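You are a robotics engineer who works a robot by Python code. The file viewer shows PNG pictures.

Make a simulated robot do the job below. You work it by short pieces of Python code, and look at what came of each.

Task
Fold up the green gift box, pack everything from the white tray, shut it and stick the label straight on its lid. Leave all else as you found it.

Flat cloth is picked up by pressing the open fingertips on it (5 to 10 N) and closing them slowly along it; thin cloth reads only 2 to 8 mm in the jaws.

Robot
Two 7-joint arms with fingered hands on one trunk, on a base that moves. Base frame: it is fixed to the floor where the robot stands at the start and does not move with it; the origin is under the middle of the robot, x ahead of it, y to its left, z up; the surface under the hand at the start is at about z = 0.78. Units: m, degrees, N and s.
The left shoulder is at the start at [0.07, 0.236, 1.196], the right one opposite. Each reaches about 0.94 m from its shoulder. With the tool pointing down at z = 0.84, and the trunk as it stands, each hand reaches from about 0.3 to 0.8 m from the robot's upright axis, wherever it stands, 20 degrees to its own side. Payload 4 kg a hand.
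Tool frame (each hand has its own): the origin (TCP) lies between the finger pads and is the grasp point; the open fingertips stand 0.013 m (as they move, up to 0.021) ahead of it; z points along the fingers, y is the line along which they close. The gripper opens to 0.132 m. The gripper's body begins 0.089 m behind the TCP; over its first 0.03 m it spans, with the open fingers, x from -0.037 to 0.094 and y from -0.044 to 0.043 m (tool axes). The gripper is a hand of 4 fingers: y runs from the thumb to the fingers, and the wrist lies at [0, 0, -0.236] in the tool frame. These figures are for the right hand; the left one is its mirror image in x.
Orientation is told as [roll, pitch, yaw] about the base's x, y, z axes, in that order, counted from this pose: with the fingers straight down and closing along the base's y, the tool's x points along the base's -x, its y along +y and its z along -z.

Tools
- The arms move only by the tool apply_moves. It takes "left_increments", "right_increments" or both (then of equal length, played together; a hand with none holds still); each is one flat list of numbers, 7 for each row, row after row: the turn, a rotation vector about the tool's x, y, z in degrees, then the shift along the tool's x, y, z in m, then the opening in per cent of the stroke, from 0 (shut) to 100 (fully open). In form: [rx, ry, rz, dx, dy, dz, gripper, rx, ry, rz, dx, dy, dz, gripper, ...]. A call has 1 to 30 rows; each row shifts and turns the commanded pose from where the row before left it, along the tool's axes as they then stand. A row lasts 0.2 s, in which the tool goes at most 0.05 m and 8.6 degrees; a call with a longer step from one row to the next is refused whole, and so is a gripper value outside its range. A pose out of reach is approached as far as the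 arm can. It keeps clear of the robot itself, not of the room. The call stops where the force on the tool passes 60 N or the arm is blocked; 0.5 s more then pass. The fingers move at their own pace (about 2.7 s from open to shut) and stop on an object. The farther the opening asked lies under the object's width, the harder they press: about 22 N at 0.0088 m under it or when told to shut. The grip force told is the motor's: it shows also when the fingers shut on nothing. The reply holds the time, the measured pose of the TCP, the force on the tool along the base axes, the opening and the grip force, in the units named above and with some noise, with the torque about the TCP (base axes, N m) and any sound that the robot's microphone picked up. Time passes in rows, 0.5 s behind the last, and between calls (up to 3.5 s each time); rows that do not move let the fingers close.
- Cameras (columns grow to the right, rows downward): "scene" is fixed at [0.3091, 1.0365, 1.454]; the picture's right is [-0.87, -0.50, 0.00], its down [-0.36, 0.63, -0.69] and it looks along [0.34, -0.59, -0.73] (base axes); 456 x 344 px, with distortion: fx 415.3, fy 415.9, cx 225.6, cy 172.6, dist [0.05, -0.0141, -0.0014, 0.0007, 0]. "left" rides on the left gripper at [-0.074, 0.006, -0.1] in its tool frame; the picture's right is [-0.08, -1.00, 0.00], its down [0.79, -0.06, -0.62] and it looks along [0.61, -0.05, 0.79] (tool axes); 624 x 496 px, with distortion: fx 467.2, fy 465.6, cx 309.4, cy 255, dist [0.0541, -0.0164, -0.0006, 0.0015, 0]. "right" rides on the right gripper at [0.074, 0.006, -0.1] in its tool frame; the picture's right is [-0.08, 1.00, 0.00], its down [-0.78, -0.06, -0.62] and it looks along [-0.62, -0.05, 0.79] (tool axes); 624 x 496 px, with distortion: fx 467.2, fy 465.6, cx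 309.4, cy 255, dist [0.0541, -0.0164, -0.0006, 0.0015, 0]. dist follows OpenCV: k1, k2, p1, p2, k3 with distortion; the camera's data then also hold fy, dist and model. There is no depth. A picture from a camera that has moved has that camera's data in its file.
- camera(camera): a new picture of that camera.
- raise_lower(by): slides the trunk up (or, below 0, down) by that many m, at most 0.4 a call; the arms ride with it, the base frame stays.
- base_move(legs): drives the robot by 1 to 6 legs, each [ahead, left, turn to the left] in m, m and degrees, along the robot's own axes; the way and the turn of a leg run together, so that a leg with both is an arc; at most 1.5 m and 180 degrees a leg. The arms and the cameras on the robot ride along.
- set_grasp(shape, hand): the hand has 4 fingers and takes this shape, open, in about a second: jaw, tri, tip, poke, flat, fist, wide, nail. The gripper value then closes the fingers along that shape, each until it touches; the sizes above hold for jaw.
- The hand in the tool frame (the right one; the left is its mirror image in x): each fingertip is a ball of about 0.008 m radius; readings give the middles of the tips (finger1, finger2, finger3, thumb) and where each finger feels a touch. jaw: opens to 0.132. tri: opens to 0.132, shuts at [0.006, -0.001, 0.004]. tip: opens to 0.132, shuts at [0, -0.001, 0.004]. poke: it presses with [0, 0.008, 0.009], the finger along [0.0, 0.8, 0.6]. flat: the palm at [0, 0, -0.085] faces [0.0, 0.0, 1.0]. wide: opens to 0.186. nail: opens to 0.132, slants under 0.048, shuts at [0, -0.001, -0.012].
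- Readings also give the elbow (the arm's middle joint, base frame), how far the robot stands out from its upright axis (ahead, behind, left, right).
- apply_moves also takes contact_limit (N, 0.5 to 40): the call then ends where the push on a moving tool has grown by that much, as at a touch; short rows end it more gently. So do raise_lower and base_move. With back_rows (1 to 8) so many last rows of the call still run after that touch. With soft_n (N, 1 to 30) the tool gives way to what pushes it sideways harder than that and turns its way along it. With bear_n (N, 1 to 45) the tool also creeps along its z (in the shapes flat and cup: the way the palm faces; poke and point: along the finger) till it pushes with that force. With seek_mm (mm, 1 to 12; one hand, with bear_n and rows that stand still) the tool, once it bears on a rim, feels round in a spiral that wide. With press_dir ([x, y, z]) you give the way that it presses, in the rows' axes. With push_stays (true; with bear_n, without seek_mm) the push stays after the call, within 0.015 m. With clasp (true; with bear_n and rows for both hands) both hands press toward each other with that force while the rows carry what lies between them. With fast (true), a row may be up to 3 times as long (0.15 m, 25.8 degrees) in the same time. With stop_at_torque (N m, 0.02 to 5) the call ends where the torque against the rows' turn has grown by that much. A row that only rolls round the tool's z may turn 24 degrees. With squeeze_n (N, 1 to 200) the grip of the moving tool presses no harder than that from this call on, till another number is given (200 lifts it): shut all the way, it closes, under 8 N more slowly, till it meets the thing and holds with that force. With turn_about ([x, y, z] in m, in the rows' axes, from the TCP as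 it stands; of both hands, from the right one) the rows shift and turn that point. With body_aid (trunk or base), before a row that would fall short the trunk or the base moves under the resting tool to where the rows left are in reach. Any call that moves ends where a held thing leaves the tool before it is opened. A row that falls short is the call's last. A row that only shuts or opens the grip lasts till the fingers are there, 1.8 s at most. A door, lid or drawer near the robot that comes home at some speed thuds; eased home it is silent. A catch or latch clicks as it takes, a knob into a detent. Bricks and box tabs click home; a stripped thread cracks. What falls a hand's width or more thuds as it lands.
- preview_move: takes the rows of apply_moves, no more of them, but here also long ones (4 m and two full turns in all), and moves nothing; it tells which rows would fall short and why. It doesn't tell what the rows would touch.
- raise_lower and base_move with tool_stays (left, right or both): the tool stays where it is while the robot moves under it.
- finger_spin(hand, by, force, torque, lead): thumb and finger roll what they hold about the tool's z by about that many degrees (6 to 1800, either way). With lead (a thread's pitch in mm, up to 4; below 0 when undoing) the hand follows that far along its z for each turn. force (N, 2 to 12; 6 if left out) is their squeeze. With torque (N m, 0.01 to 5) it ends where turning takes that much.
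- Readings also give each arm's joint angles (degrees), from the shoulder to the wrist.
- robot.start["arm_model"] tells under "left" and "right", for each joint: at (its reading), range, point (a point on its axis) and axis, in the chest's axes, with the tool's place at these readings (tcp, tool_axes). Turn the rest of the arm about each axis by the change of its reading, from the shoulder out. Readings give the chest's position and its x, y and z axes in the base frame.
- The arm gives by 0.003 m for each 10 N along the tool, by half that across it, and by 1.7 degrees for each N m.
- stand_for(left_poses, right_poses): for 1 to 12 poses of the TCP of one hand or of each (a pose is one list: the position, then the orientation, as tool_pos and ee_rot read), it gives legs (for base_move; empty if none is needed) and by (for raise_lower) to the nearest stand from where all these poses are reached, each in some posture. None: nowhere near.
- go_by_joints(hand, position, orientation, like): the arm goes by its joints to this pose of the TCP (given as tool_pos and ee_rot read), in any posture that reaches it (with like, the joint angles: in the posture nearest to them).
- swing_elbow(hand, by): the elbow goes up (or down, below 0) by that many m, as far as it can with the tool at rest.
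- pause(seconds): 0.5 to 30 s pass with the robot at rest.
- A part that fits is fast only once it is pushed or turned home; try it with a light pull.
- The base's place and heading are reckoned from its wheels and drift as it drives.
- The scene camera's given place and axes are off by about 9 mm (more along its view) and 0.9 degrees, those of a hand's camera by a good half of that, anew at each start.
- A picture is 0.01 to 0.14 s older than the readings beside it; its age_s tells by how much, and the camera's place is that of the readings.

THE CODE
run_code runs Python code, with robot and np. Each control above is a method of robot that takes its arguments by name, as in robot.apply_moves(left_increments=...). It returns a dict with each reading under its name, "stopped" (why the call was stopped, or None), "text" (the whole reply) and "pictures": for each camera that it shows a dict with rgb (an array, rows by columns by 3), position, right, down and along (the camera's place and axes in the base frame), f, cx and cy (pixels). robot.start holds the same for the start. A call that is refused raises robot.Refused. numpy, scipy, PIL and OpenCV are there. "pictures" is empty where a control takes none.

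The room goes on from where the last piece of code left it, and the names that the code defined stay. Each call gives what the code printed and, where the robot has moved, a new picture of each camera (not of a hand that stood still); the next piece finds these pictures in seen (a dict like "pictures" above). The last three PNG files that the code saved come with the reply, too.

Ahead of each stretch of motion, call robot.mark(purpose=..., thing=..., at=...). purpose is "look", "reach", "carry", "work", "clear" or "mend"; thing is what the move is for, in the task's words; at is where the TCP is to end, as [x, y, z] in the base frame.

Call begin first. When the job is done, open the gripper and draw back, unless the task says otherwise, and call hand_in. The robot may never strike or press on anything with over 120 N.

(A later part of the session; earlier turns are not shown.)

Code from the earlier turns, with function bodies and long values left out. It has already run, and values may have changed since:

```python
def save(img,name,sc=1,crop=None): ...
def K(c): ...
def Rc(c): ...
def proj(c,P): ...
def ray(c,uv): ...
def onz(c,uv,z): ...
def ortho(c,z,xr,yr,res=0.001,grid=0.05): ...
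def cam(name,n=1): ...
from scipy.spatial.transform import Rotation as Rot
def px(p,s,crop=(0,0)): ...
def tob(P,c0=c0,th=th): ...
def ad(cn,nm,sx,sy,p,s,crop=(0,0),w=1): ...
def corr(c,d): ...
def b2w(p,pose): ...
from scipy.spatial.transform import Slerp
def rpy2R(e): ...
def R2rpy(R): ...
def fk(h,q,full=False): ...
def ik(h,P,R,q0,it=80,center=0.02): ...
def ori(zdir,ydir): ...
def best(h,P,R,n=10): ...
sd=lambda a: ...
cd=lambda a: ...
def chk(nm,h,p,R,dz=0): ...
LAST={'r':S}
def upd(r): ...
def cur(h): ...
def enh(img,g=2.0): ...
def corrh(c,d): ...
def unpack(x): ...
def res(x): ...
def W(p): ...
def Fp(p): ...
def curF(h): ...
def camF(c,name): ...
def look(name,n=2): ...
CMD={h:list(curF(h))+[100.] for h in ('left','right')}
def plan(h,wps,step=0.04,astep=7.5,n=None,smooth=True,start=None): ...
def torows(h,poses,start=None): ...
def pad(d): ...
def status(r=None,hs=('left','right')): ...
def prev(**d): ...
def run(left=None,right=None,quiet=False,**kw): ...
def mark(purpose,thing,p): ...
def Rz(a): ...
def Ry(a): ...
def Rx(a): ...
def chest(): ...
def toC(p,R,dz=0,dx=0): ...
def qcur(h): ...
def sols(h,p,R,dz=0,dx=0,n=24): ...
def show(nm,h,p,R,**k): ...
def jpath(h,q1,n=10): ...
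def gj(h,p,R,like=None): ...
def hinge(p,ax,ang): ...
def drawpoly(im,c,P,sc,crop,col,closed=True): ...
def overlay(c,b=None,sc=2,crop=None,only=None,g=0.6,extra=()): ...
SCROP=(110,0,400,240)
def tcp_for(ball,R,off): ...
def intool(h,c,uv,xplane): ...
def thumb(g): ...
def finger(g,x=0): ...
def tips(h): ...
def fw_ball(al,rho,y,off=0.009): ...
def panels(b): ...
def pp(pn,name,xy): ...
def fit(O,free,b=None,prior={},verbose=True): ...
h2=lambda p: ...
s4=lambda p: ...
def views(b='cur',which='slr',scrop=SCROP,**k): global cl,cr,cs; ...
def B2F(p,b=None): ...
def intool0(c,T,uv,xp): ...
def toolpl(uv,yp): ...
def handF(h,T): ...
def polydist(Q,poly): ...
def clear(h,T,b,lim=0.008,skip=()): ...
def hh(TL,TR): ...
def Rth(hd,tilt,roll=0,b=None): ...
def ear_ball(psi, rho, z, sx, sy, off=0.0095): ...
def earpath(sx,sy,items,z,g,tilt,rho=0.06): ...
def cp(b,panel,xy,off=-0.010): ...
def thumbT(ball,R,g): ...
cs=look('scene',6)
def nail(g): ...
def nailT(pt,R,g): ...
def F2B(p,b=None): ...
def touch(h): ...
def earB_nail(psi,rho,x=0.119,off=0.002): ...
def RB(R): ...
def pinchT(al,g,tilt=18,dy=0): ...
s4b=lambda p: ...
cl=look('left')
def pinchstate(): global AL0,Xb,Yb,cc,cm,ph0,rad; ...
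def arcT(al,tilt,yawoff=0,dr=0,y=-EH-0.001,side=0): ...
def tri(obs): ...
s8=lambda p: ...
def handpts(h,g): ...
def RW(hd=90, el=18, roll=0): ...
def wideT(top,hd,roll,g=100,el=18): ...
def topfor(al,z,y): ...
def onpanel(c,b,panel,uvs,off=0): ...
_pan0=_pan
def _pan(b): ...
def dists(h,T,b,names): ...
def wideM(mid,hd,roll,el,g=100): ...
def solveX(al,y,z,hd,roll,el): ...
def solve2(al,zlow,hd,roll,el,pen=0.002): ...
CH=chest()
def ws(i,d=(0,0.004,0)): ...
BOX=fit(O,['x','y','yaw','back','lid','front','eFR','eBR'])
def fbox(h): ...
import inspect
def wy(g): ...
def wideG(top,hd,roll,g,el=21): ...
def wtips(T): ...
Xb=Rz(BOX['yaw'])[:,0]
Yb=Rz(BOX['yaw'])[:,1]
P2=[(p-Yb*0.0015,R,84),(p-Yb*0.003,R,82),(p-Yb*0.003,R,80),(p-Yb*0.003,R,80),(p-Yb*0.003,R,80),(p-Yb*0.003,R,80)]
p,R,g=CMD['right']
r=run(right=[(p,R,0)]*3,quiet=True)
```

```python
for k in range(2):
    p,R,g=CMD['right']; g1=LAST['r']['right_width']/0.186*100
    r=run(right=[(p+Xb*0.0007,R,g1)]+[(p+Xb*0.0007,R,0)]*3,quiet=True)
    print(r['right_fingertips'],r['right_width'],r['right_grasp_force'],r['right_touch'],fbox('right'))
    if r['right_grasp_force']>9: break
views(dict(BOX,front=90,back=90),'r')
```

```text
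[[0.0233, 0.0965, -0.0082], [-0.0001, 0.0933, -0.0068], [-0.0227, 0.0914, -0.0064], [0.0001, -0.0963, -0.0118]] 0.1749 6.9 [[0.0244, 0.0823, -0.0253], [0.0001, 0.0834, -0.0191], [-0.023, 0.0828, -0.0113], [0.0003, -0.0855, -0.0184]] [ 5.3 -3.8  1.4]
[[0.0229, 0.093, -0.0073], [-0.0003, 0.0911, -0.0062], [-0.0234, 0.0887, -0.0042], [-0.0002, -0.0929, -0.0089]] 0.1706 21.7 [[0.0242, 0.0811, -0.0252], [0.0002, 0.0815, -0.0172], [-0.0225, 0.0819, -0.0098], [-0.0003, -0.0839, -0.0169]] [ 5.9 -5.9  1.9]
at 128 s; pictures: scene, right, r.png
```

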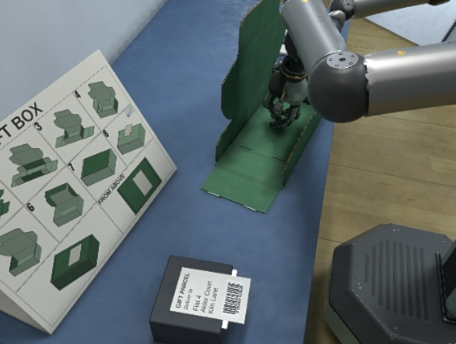

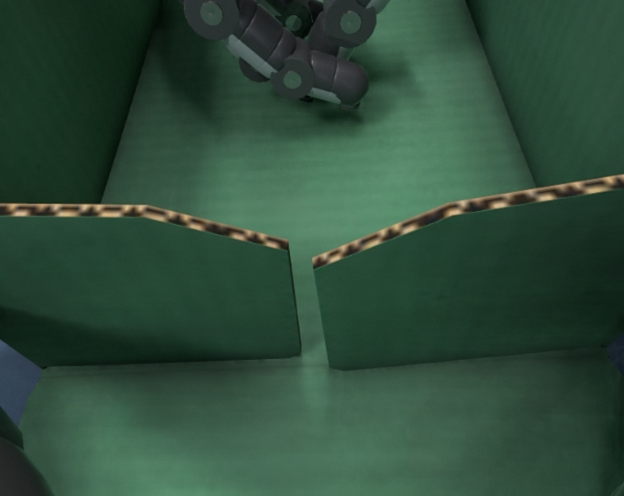

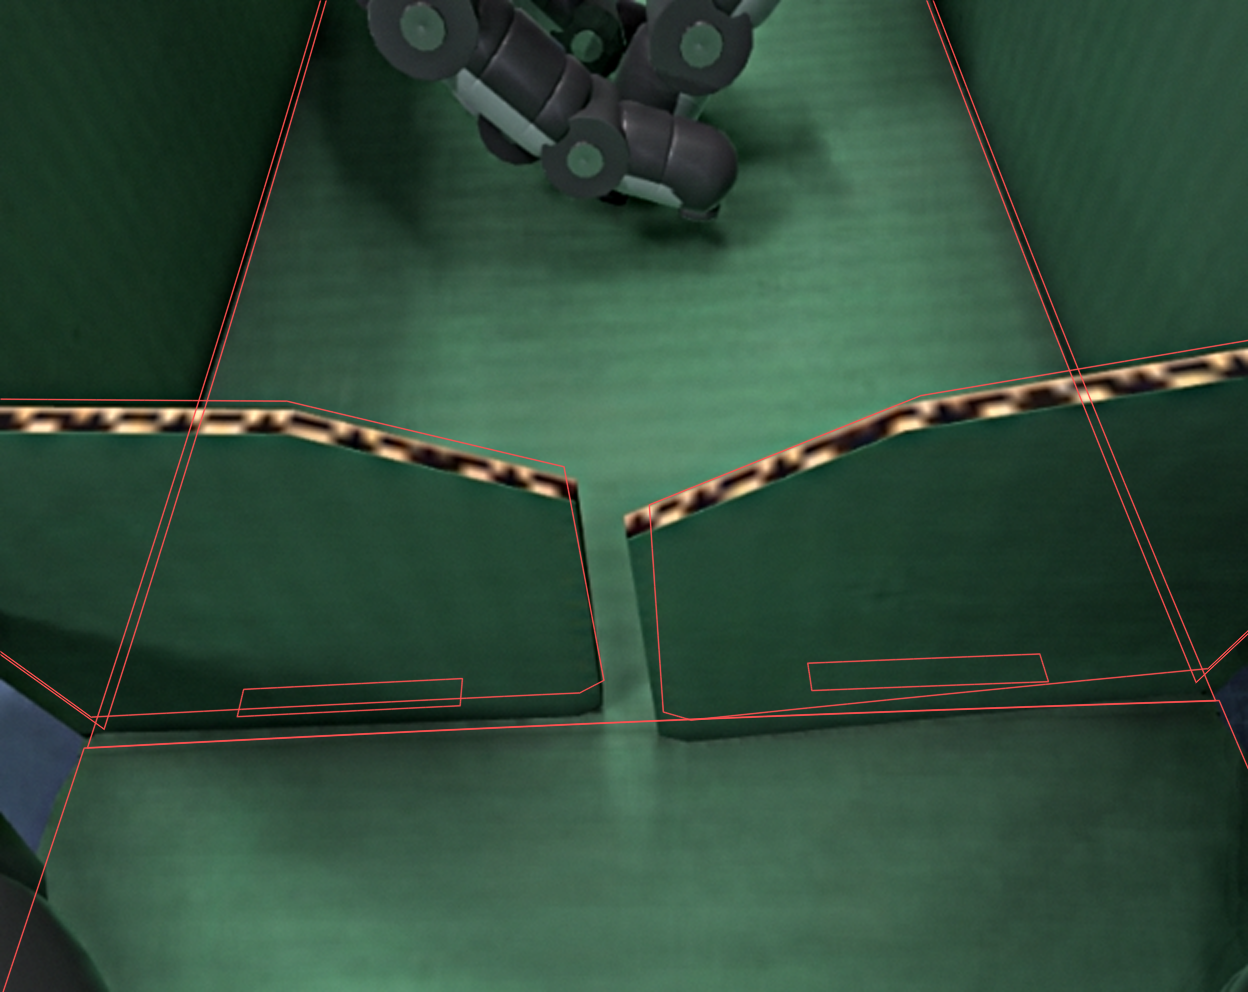

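```python
for n in ['SH','PANELS','OUT','EAR','DUST']:
    if n in globals(): print(n,globals()[n])
BOX.update(front=91,back=92)
views(BOX,'sl')
cs2=look('scene',8); save(overlay(cs2,None,4,(170,0,350,230)),'s2.png')
```

```text
at 128 s; pictures: s.png, l.png, s2.png
```

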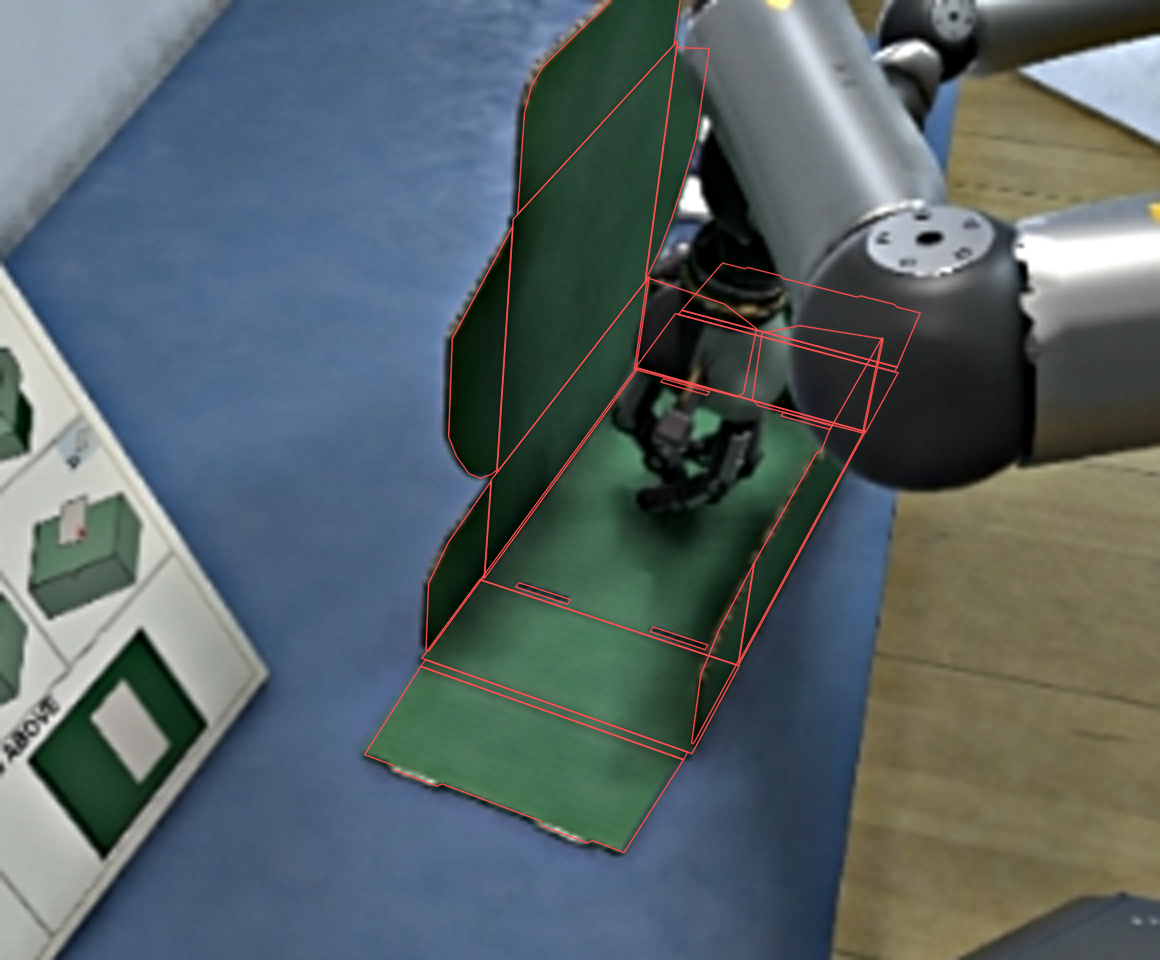

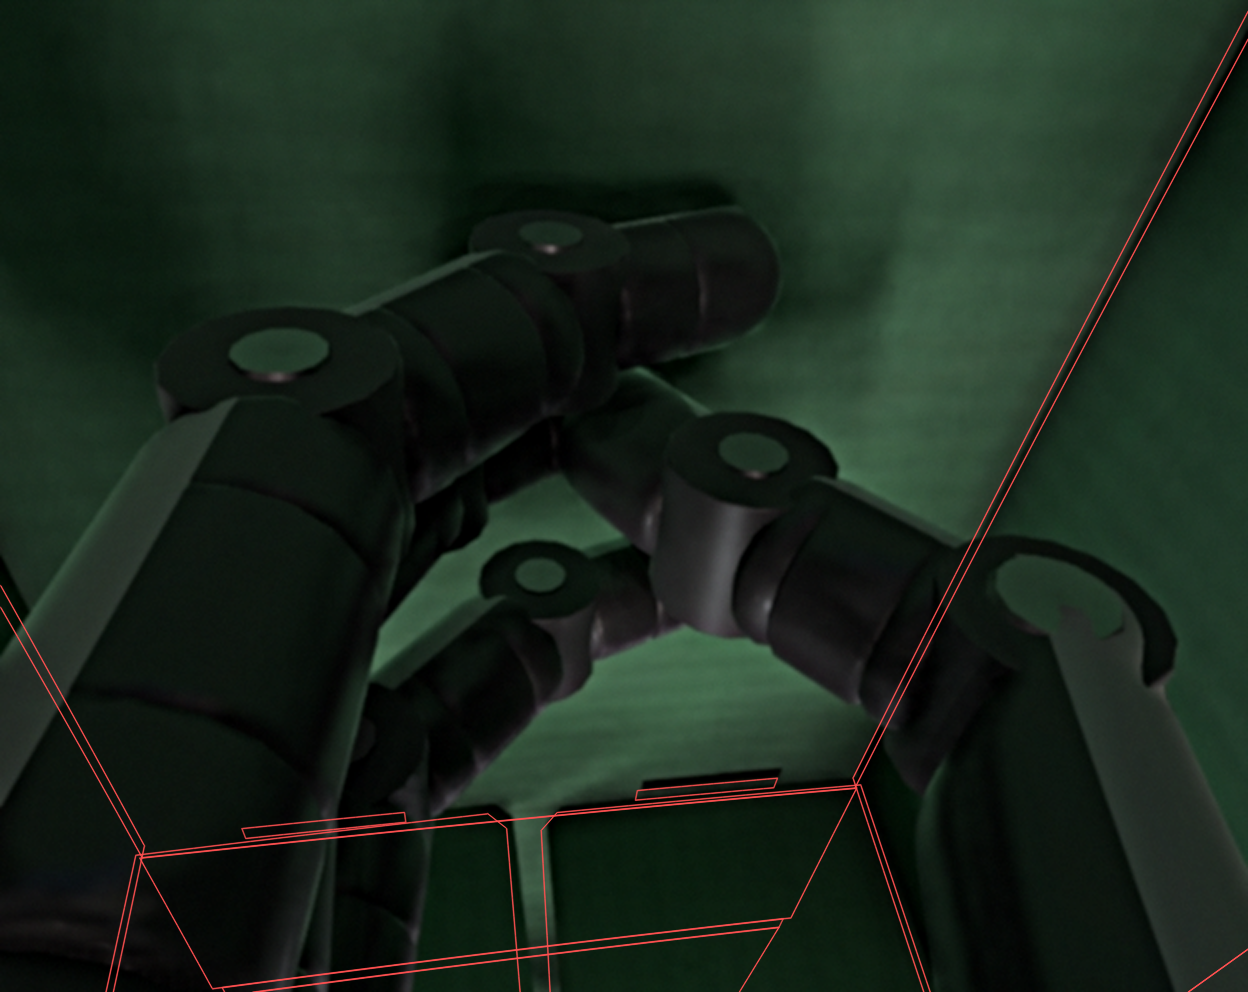

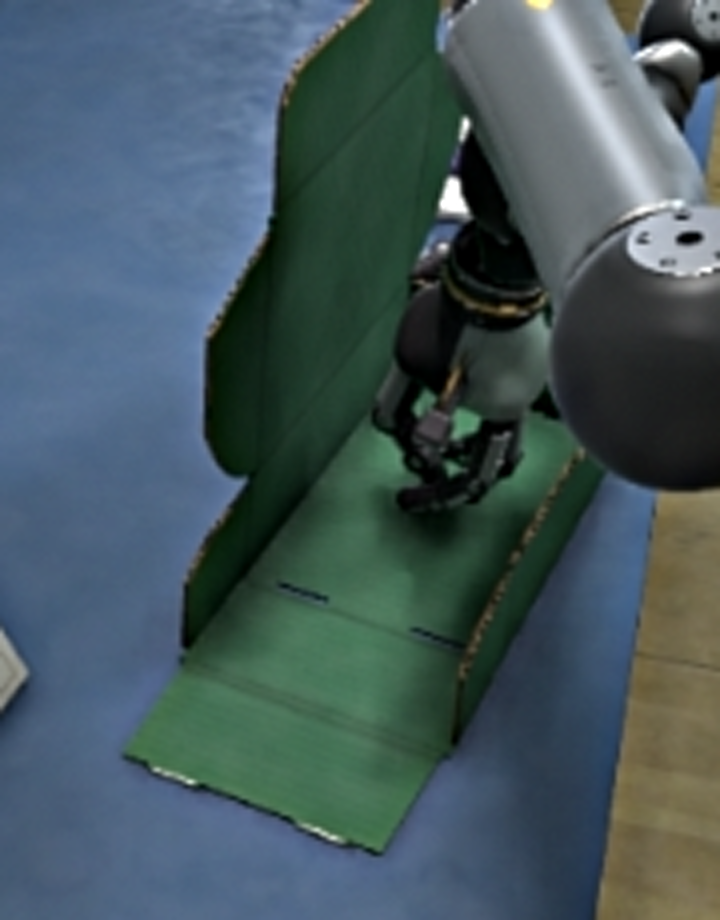

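```python
import re
names=set(re.findall(r'[A-Z][A-Za-z_0-9]*',inspect.getsource(_pan0)))
BOX.update(front=91,back=92,lid=0)
def envclear(h,T,q=None):
    X,r,N=handF(h,T); N=list(N)
    if q is not None:
        pts=fk(h,q,True)[2]@CH[1].T+CH[0]
        E=np.array([pts[5]*(1-s)+pts[3]*s for s in np.linspace(0,1,8)]); X=np.r_[X,E]; r=np.r_[r,np.linspace(0.048,0.06,8)]; N+=['arm']*8
    d1=(0.199+0.14*(X[:,1]-0.212)+0.58*X[:,2]-X[:,0])/1.165; d1=np.hypot(np.maximum(d1,0),np.maximum(0.19-X[:,1],0))-r
    d2=np.linalg.norm(np.maximum(np.maximum([-0.05,0.47,-1]-X,X-[0.13,0.63,0.073]),0),axis=1)-r
    return 'card %s %.0f disp %s %.0f'%(N[d1.argmin()],d1.min()*1000,N[d2.argmin()],d2.min()*1000)
def pushang(h,T,b,key,a0,amax=170,panel=None):
    a=a0
    while a<amax and dists(h,T,dict(b,**{key:a}),[panel or key])[0]<0: a+=1
    return a
def follow(h,path,q=None):
    q=qcur(h) if q is None else q; out=[]
    for T in path:
        q,e,a=ik(h,*toC(T[0],T[1]),q,14,center=0.02); out.append((q,e,a))
    return out
def fingT(pb,R,g,x=0): return (tcp_for(B2F(pb),R,finger(g,x)),R,g)
def slerp(Ra,Rb,s): return Slerp([0,1],Rot.from_matrix([Ra,Rb]))(s).as_matrix()
CH=chest()
RE=Rth(-76,45); gE=10; Ra=CMD['left'][1]
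TR_=[(B2F((0.0,0.02,0.06)),slerp(Ra,RE,0.1),gE),(B2F((0.0,0.14,0.075)),slerp(Ra,RE,0.6),gE),fingT((0.045,0.228,0.06),slerp(Ra,RE,0.95),gE),fingT((0.105,0.226,0.047),RE,gE),fingT((0.122,0.205,0.042),RE,gE)]
tr=plan('left',TR_,step=0.035,astep=7)
SW=[fingT(p+(0.042,),RE,gE) for p in [(0.119,0.192),(0.10,0.187),(0.078,0.178),(0.057,0.160),(0.042,0.138),(0.033,0.112),(0.031,0.092),(0.033,0.078)]]
sw=plan('left',SW,step=0.012,start=tr[-1])
Q=follow('left',tr+sw); a=0
for i,(T,(q,e,an)) in enumerate(zip(tr+sw,Q)):
    if i>=len(tr): a=pushang('left',T,BOX,'eBL',a)
    b=dict(BOX,eBL=a)
    print(i,F2B(T[0]).round(3),'ear',a,dists('left',T,b,['eBL'])[2],clear('left',T,b,0.012,skip=('eBL',) if i>=len(tr) else ()),envclear('left',T,q),q.round().astype(int).tolist(),'%.0f'%(e*1000))
```

```text
0 [0.002 0.012 0.049] ear 0 thprox [] card thprox 224 disp arm 283 [85, 22, -93, 98, -76, -8, -19] 0
1 [-0.001  0.025  0.062] ear 0 thprox [] card thprox 216 disp arm 290 [88, 25, -94, 100, -74, -3, -14] 0
2 [-0.003  0.038  0.065] ear 0 thprox [] card thprox 204 disp arm 290 [89, 28, -95, 100, -72, 1, -10] 0
3 [-0.004  0.052  0.068] ear 0 thprox [] card thprox 193 disp arm 287 [90, 31, -96, 100, -70, 4, -7] 0
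4 [-0.004  0.067  0.071] ear 0 thprox [] card thprox 183 disp arm 281 [90, 34, -96, 99, -69, 7, -4] 0
5 [-0.004  0.082  0.072] ear 0 thprox [] card thprox 175 disp arm 274 [90, 37, -97, 99, -67, 10, 0] 0
6 [-0.003  0.097  0.074] ear 0 thprox [] card thprox 168 disp cam 261 [90, 39, -97, 98, -66, 13, 2] 0
7 [-0.002  0.112  0.074] ear 0 thprox [] card thprox 163 disp cam 247 [89, 42, -96, 96, -65, 16, 5] 0
8 [-0.001  0.128  0.075] ear 0 thprox [] card thprox 160 disp cam 234 [88, 45, -96, 95, -64, 19, 8] 0
9 [0.    0.144 0.075] ear 0 thmid [] card thprox 159 disp cam 222 [87, 47, -96, 93, -63, 21, 11] 0
10 [0.003 0.164 0.073] ear 0 f3tip [] card thprox 158 disp cam 206 [86, 49, -95, 91, -62, 24, 13] 0
11 [0.007 0.187 0.07 ] ear 0 f3tip [] card thtip 155 disp palm 185 [85, 51, -95, 88, -61, 27, 15] 0
12 [0.013 0.209 0.066] ear 0 f3tip [] card f3tip 144 disp palm 161 [83, 52, -95, 84, -61, 30, 17] 0
13 [0.023 0.227 0.061] ear 0 f3tip [] card f3tip 130 disp palm 141 [82, 52, -94, 79, -60, 33, 20] 0
14 [0.036 0.239 0.056] ear 0 f3tip [] card f3tip 114 disp palm 128 [80, 52, -94, 74, -59, 36, 23] 0
15 [0.059 0.243 0.05 ] ear 0 f3tip [] card f3tip 90 disp wrist 117 [80, 48, -94, 67, -58, 39, 25] 0
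16 [0.096 0.241 0.042] ear 0 f1tip ['eBL:f1tip 12i'] card f3tip 53 disp wrist 110 [80, 40, -96, 54, -58, 43, 25] 0
17 [0.119 0.218 0.035] ear 0 f1dist ['eBL:f1dist 8o'] card f3tip 32 disp wrist 120 [80, 35, -97, 49, -57, 44, 26] 0
18 [0.117 0.206 0.035] ear 0 f1mid [] card f3tip 37 disp wrist 128 [79, 36, -95, 53, -56, 42, 28] 0
19 [0.107 0.203 0.035] ear 4 f1mid [] card f3tip 45 disp wrist 128 [78, 38, -93, 57, -56, 39, 29] 0
20 [0.095 0.2   0.035] ear 15 f1mid [] card f3tip 55 disp wrist 129 [77, 41, -92, 62, -56, 37, 30] 0
21 [0.084 0.196 0.035] ear 27 f1mid [] card f3tip 65 disp wrist 130 [76, 43, -90, 66, -55, 35, 32] 0
22 [0.074 0.191 0.035] ear 38 f1tip [] card f3tip 75 disp wrist 132 [75, 45, -89, 70, -54, 33, 33] 0
23 [0.065 0.184 0.035] ear 50 f1tip [] card f3tip 84 disp wrist 135 [74, 47, -88, 74, -54, 31, 35] 0
24 [0.056 0.176 0.035] ear 62 f1tip [] card f3tip 94 disp arm 139 [73, 48, -87, 77, -53, 29, 36] 0
25 [0.049 0.168 0.035] ear 73 f1tip ['dL:f3prox 9i'] card f3tip 103 disp arm 143 [72, 49, -86, 80, -52, 28, 38] 0
26 [0.042 0.158 0.035] ear 84 f1tip ['dL:f3prox 7i'] card f3tip 112 disp arm 146 [71, 50, -86, 83, -52, 26, 39] 0
27 [0.037 0.148 0.035] ear 94 f1tip ['dL:f3prox 9i'] card f3tip 120 disp arm 149 [71, 50, -85, 85, -51, 25, 41] 0
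28 [0.033 0.137 0.035] ear 103 f1tip [] card f3tip 129 disp arm 152 [70, 50, -84, 87, -51, 23, 42] 0
29 [0.03  0.126 0.035] ear 122 f3tip [] card thmid 135 disp arm 155 [70, 50, -84, 89, -50, 22, 43] 0
30 [0.028 0.114 0.035] ear 137 f3tip [] card thmid 139 disp arm 158 [69, 49, -84, 90, -50, 20, 44] 0
31 [0.028 0.103 0.035] ear 149 f3tip [] card thprox 141 disp arm 161 [69, 48, -83, 91, -49, 19, 45] 0
32 [0.03  0.091 0.035] ear 158 f3mid [] card thprox 143 disp arm 165 [68, 47, -83, 91, -49, 18, 46] 0
at 128 s; pictures: none, as the robot has not moved
```

```python
CMD['left']=[curF('left')[0]-[0,0,0.009],CMD['left'][1],0]
TR_[0]=(TR_[0][0],TR_[0][1],0)
TR_[-1]=fingT((0.122,0.207,0.041),RE,gE)
tr=plan('left',TR_,step=0.035,astep=7)
p,R,g=CMD['right']
mark('reach','back-left ear of the gift box',tr[-1][0])
r=run(left=tr,right=[(p-[0,0,0.0012],R,0),(p-[0,0,0.0025],R,0)])
print(F2B(tips('right')).round(4),fbox('right'),r['right_wrist_torque'])
views(BOX)
```

```text
left p [0.1513 0.1985 0.0343] err [0.0007 0.0004 0.0001] 0.4deg F [-0.4 -0.3  0.3] w 0.0129 gf 0.0 q [78, 34, -90, 47, -63, 40, 21]
right p [-0.0269 -0.0949  0.0349] err [0.0001 0.0008 0.0033] 1.2deg F [ 1.  -1.8  7.8] w 0.1695 gf 22.7 q [18, 51, -36, 102, -44, 23, 122]
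t 132.3 stopped None ['right_touch: [[0.0238, 0.0803, -0.0241], [-0.0006, 0.0801, -0.015], [-0.0228, 0.0802, -0.0089], [0.0003, -0.0862, -0.017]]', "left joints allow a turn about the tool's z of: [250.0, -170.0]", "right joints allow a turn about the tool's z of: [60.0, -310.0]"]
[[ 0.0905 -0.1001  0.0602]
 [ 0.0882 -0.1067  0.0375]
 [ 0.0877 -0.1113  0.0151]
 [-0.0947 -0.1097  0.0363]] [ 1.3 -1.6  7.8] [-0.1, -0.07, -0.08]
at 132 s; pictures: scene, right, left, s.png, l.png, r.png
```

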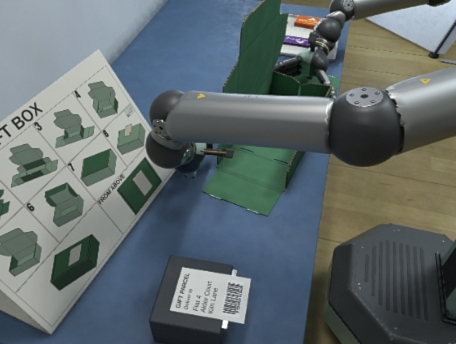

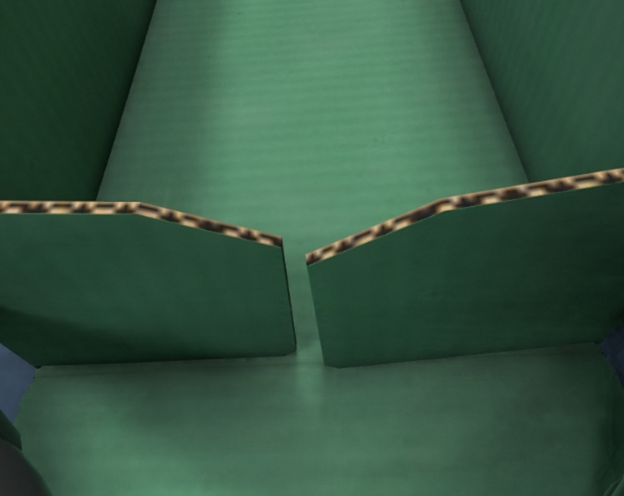

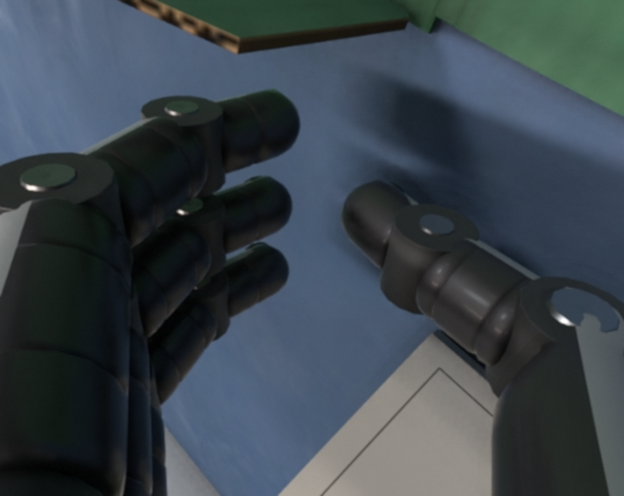

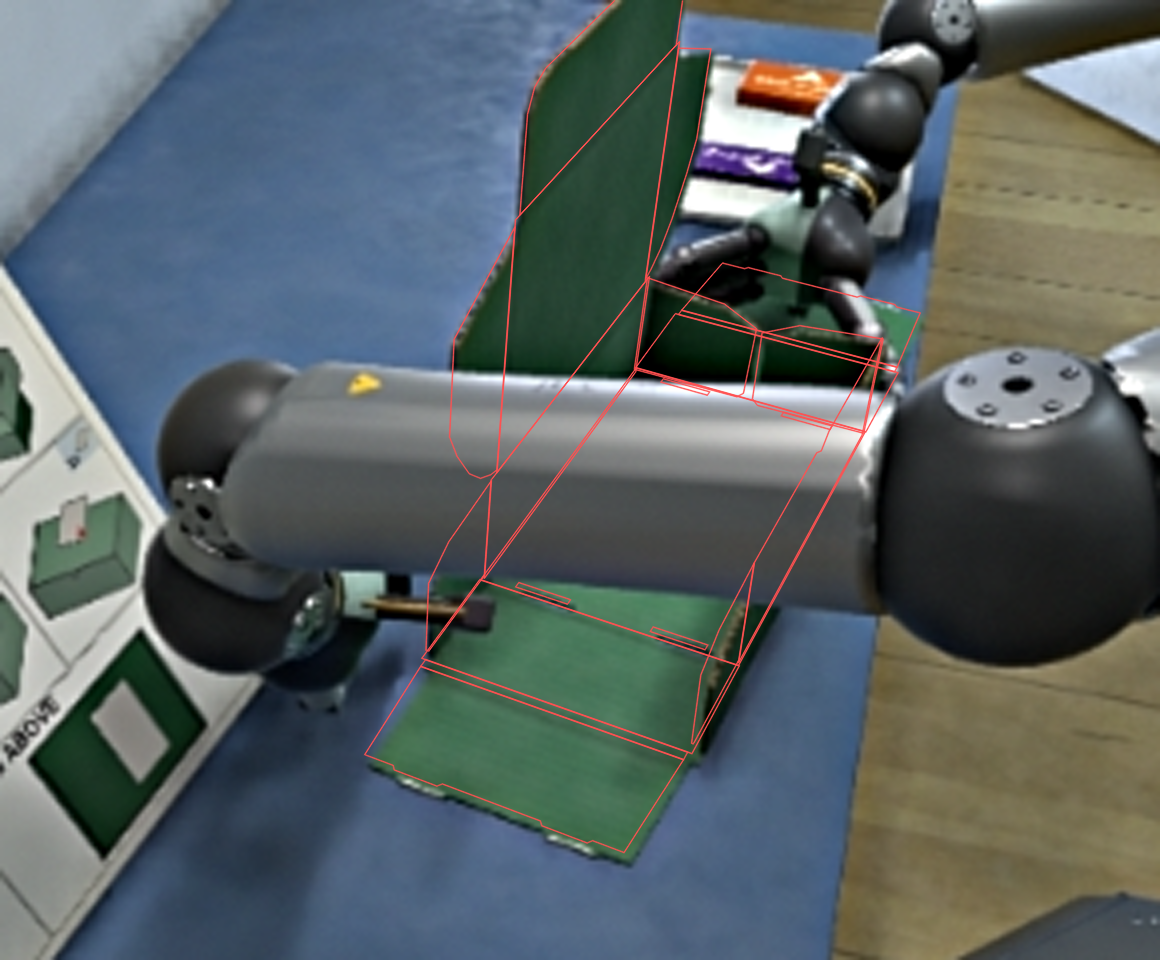

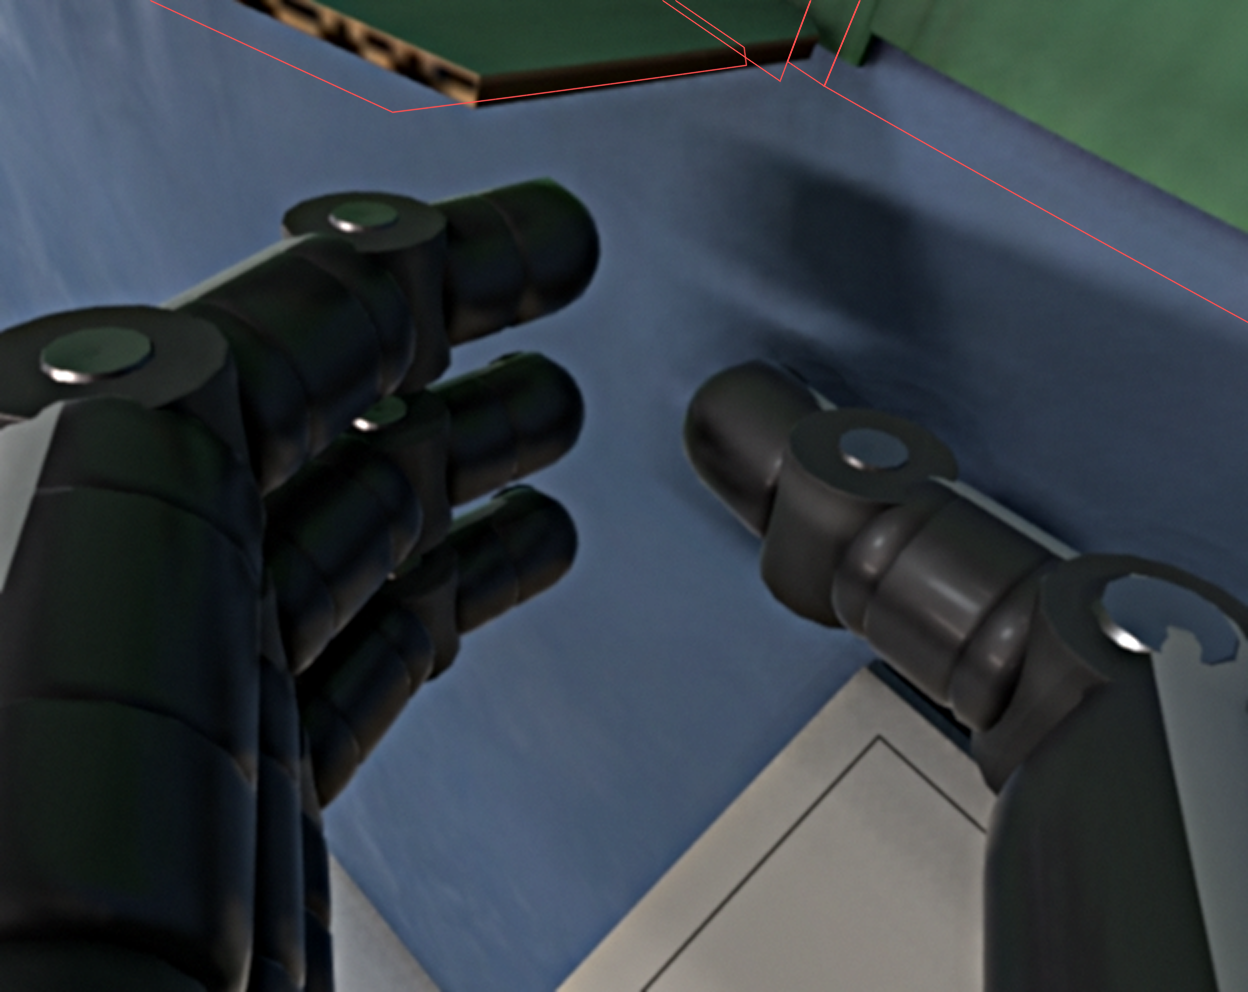

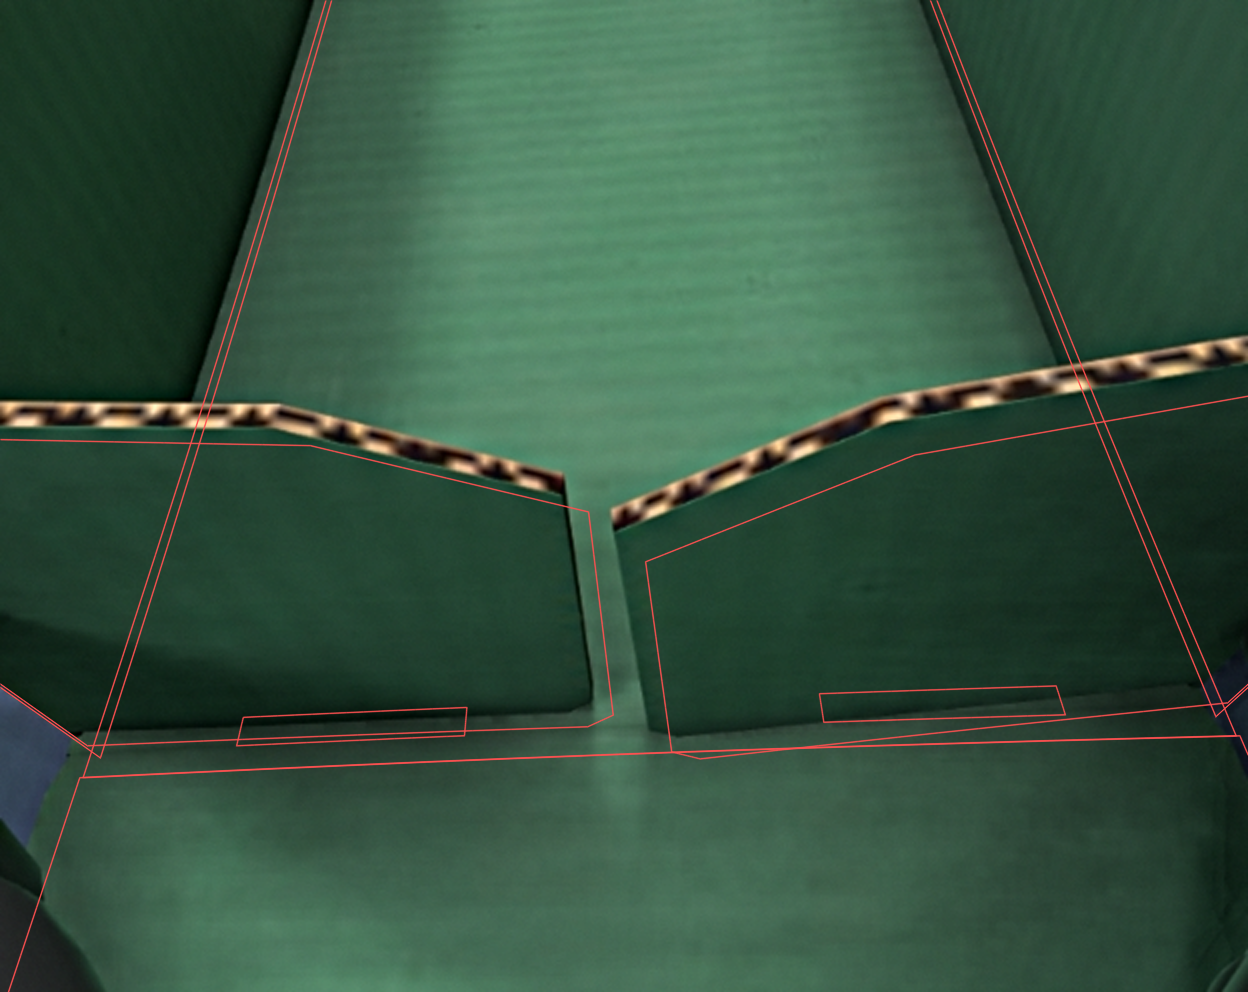

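```python
O=[(cs,'iL',(0.0767,0.2858),s4((371,764))),(cs,'iL',(-0.0767,0.2858),s4((630,864))),
   (cl,'eBL',(0.1417,0.202),h2((478,76))),(cl,'sL',(0.0835,0.204),h2((863,66))),(cl,'iL',((0.081,0.2103),(0.0767,0.2858)),h2((1200,212))),
   (cr,'eFR',(-0.1417,-0.202),h2((564,476))),(cr,'eBR',(0.1417,-0.202),h2((612,510))),
   (cr,'eFR',(-0.1538,-0.1778),h2((278,404))),(cr,'eBR',(0.1538,-0.1778),h2((882,399))),
   (cr,'base',((-0.083,-0.1),(-0.083,0.1)),h2((250,215))),(cr,'base',((0.083,-0.1),(0.083,0.1)),h2((985,180)))]
BOX.update(fit(O,['x','y','yaw','eFR','eBR','front','back'],BOX))
RE=CMD['left'][1]
SW=[fingT(p+(0.039,),RE,gE) for p in [(0.119,0.192),(0.10,0.188),(0.078,0.181),(0.056,0.165),(0.040,0.142),(0.032,0.114),(0.031,0.092),(0.033,0.080)]]
sw=plan('left',SW,step=0.012); a=0
for i,T in enumerate(sw):
    a=pushang('left',T,BOX,'eBL',a); b=dict(BOX,eBL=a)
    print(i,F2B(T[0]).round(3),'ear',a,dists('left',T,b,['eBL'])[2],clear('left',T,b,0.012,skip=('eBL',)))
print(F2B(tips('left')).round(3))
```

```text
{'x': -0.0089, 'y': 0.0132, 'yaw': -9.8, 'eFR': 85.5, 'eBR': 85.2, 'front': 89.0, 'back': 93.5} res [2.  1.2 2.8 0.3 1.  1.4 9.  1.5 4.6 0.1 3.3]
0 [0.115 0.205 0.032] ear 0 f1mid ['table:thtip 12']
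1 [0.104 0.203 0.032] ear 6 f1mid ['table:thtip 12']
2 [0.093 0.2   0.032] ear 16 f1mid ['sL:thtip 12i', 'table:thtip 12']
3 [0.082 0.197 0.032] ear 28 f1tip ['sL:thtip 10i', 'mL:thtip 10i', 'iL:thtip 10i', 'table:thtip 12']
4 [0.071 0.193 0.032] ear 39 f1tip ['sL:thtip 10i', 'mL:thtip 10i', 'iL:thtip 11i', 'table:thtip 12']
5 [0.062 0.186 0.032] ear 50 f1tip ['sL:thtip 10i', 'mL:thtip 11i', 'table:thtip 12']
6 [0.053 0.179 0.032] ear 61 f1tip ['sL:thtip 10i', 'table:thtip 12']
7 [0.046 0.17  0.032] ear 71 f1tip ['sL:thtip 10i', 'table:thtip 12']
8 [0.039 0.16  0.032] ear 82 f1tip ['sL:thtip 10i', 'dL:f3prox 9i', 'table:thtip 12']
9 [0.035 0.15  0.032] ear 91 f1tip ['sL:thtip 10i', 'dL:f3prox 9i', 'table:thtip 12']
10 [0.031 0.139 0.032] ear 100 f1tip ['sL:thtip 10i', 'dL:f3prox 12i', 'table:thtip 12']
11 [0.029 0.128 0.032] ear 119 f3tip ['sL:thtip 10i', 'table:thtip 12']
12 [0.028 0.116 0.032] ear 136 f3tip ['base:thtip 10i', 'sL:thtip 10i', 'table:thtip 12']
13 [0.028 0.105 0.032] ear 149 f3mid ['base:thtip 10i', 'table:thtip 12']
14 [0.03  0.094 0.032] ear 160 f3mid ['base:thtip 10i', 'dL:sidebox 12i', 'table:thtip 12']
[[0.107 0.192 0.041]
 [0.13  0.196 0.042]
 [0.151 0.202 0.04 ]
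 [0.125 0.219 0.021]]
at 132 s; pictures: none, as the robot has not moved
```

```python
b=fit(O,['x','y','yaw','eFR','eBR','roll','z'],dict(BOX,front=91,back=92),prior={'z':(0,0.001)})
b2=fit(O,['x','y','yaw','eFR','eBR'],dict(BOX,front=91,back=92))
save(overlay(cs,b2,4,SCROP),'s.png'); save(overlay(cl,b2,2),'l.png'); save(overlay(cr,b2,2),'r.png')
```

```text
{'x': -0.0107, 'y': 0.0103, 'yaw': -10.4, 'eFR': 88.1, 'eBR': 85.4, 'roll': -0.8, 'z': -0.0007} res [1.9 1.2 3.1 8.3 1.5 1.9 2.9 3.4 4.4 1.4 0.5]
{'x': -0.0106, 'y': 0.0138, 'yaw': -10.2, 'eFR': 86.8, 'eBR': 84.0} res [1.8 1.3 8.  2.7 1.6 2.1 3.7 5.9 6.7 3.  0.1]
at 132 s; pictures: s.png, l.png, r.png
```

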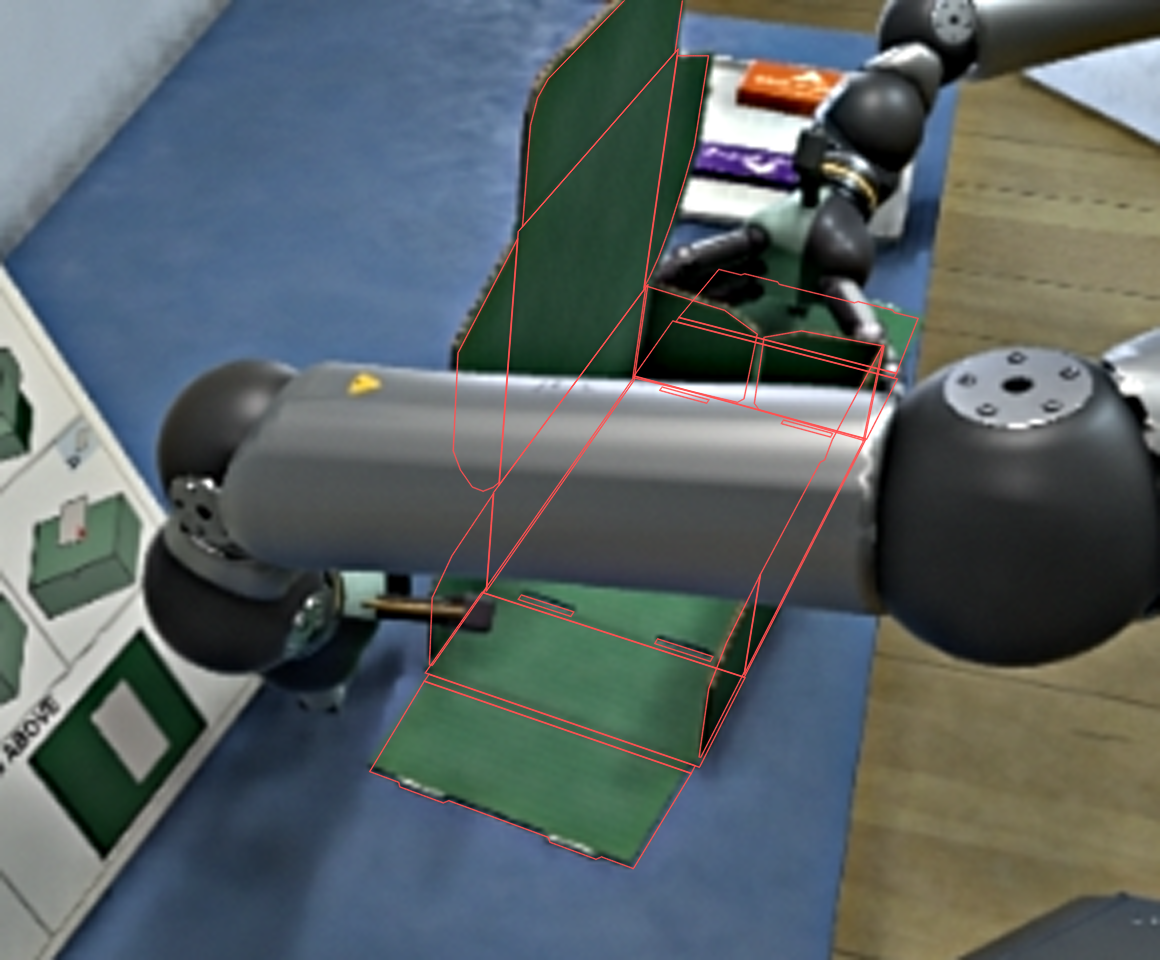

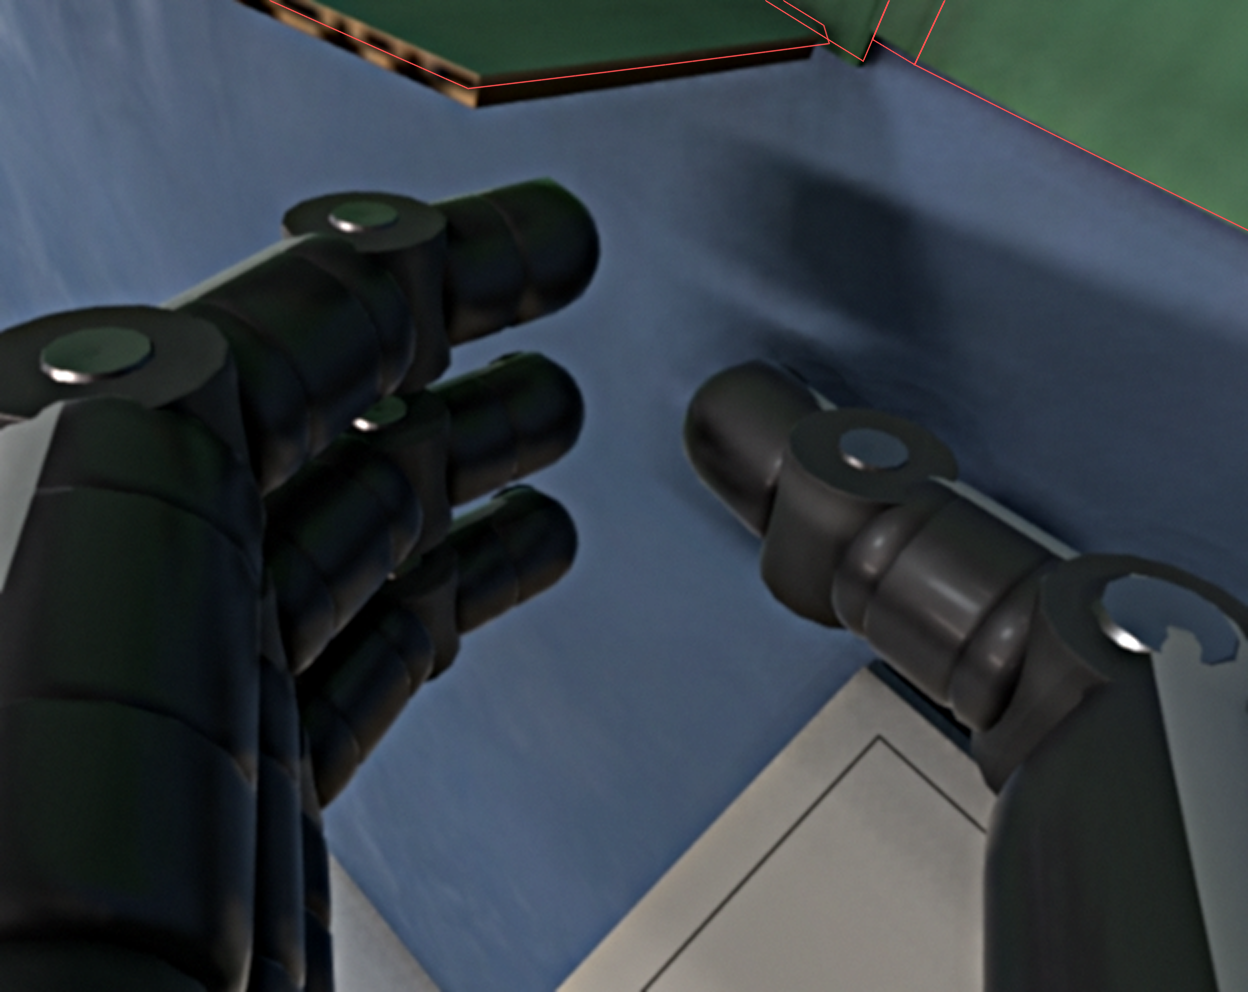

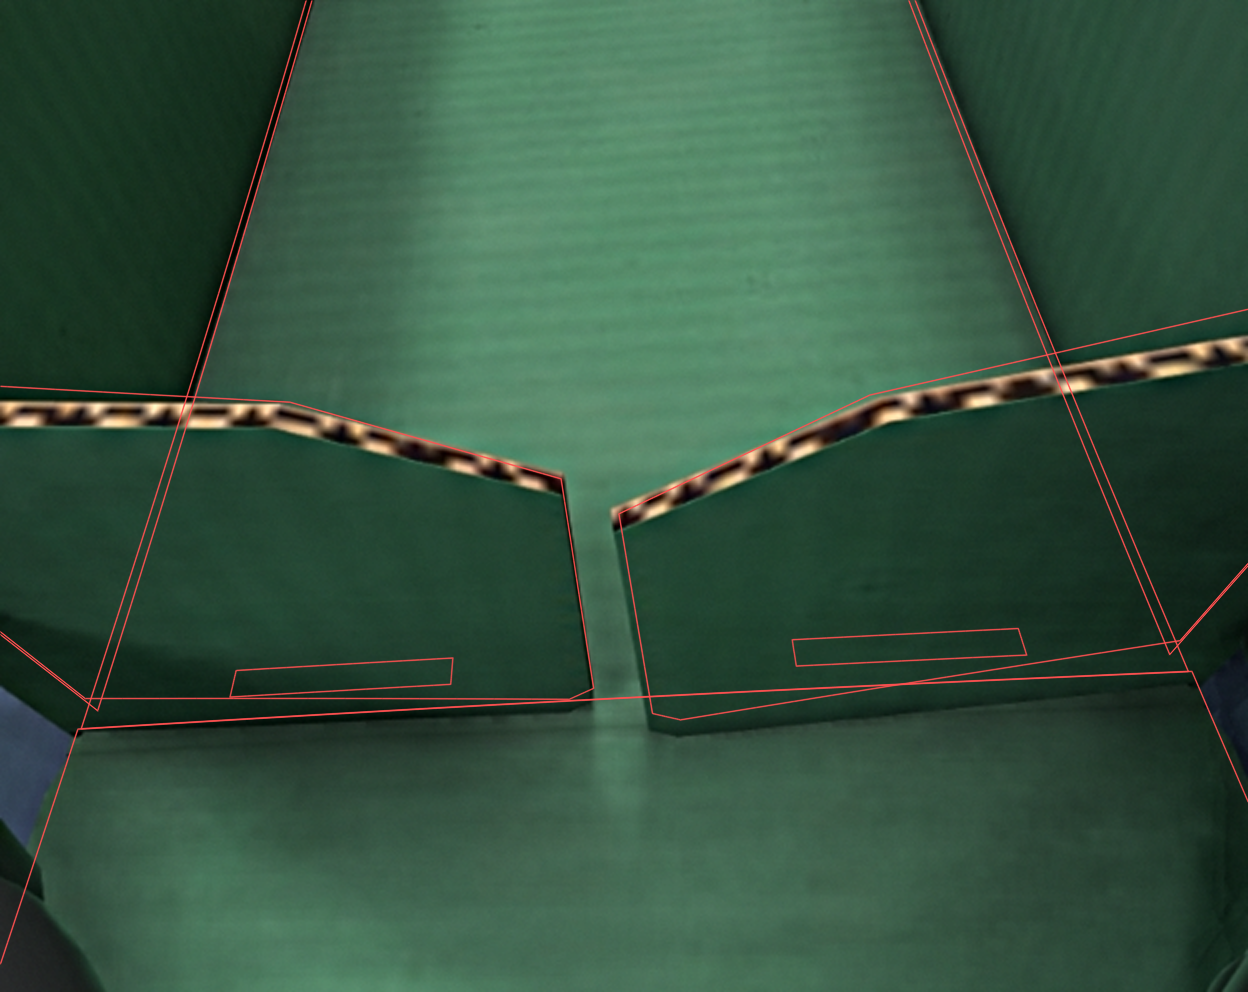

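```python
BOX.update(x=-0.0105,y=0.0105,yaw=-10.3,front=91,back=92,eFR=88,eBR=85.4,roll=0,z=0)
Xb=Rz(BOX['yaw'])[:,0]; Yb=Rz(BOX['yaw'])[:,1]
SW=[fingT(p+(0.039,),RE,gE) for p in [(0.119,0.190),(0.10,0.186),(0.078,0.179),(0.056,0.164),(0.040,0.141),(0.032,0.114),(0.031,0.098)]]
sw=plan('left',SW,step=0.011)
end=fingT((0.034,0.074,0.039),RE,gE)
mark('work','back-left ear of the gift box',end[0])
r=run(left=sw); print(fbox('left'),fbox('right'))
r=run(left=plan('left',[end],step=0.005),contact_limit=3); print(fbox('left'),fbox('right'),F2B(tips('left')).round(3))
BOX['eBL']=pushang('left',(curF('left')[0],RE,gE),BOX,'eBL',100); print(BOX['eBL'])
views(BOX)
```

```text
left p [0.0368 0.1147 0.0336] err [ 0.     -0.0005  0.0014] 0.4deg F [-1.1 -0.1 -0.5] w 0.0136 gf 0.0 q [64, 50, -76, 91, -54, 18, 42]
right p [-0.0282 -0.0951  0.0343] err [-0.0012  0.0005  0.0027] 1.2deg F [-0.9 -1.4  8.9] w 0.1697 gf 22.3 q [18, 51, -36, 101, -44, 23, 121]
t 136.4 stopped None ['left_touch: [-, -, [0.0297, 0.0361, -0.0047], -]', 'right_touch: [[0.0229, 0.0791, -0.0222], [-0.0004, 0.0803, -0.0149], [-0.0231, 0.0799, -0.008], [-0.0001, -0.0865, -0.0165]]', "left joints allow a turn about the tool's z of: [240.0, -140.0]"]
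[-1.  -0.3 -0.5] [-0.6 -1.6  8.9]
left p [0.035  0.0913 0.0339] err [-0.0004  0.0002  0.0017] 0.4deg F [-0.   0.6 -0.6] w 0.0131 gf 0.1 q [64, 47, -76, 92, -54, 16, 44]
right p [-0.0285 -0.0951  0.0343] err [-0.0015  0.0006  0.0027] 1.1deg F [-0.5 -1.1  8. ] w 0.1708 gf 21.6 q [18, 51, -36, 101, -44, 23, 121]
t 138.6 stopped None ['left_touch: [-, -, [0.0309, 0.0343, -0.0069], -]', 'right_touch: [[0.0244, 0.0805, -0.0237], [-0.0001, 0.0806, -0.0161], [-0.0236, 0.0798, -0.0088], [0.0004, -0.0864, -0.0172]]', "left joints allow a turn about the tool's z of: [240.0, -140.0]"]
[-0.2  0.6 -0.6] [-0.3 -1.2  8. ] [[0.011 0.068 0.04 ]
 [0.034 0.074 0.041]
 [0.056 0.079 0.041]
 [0.029 0.096 0.021]]
161
at 139 s; pictures: scene, left, s.png, l.png, r.png
```

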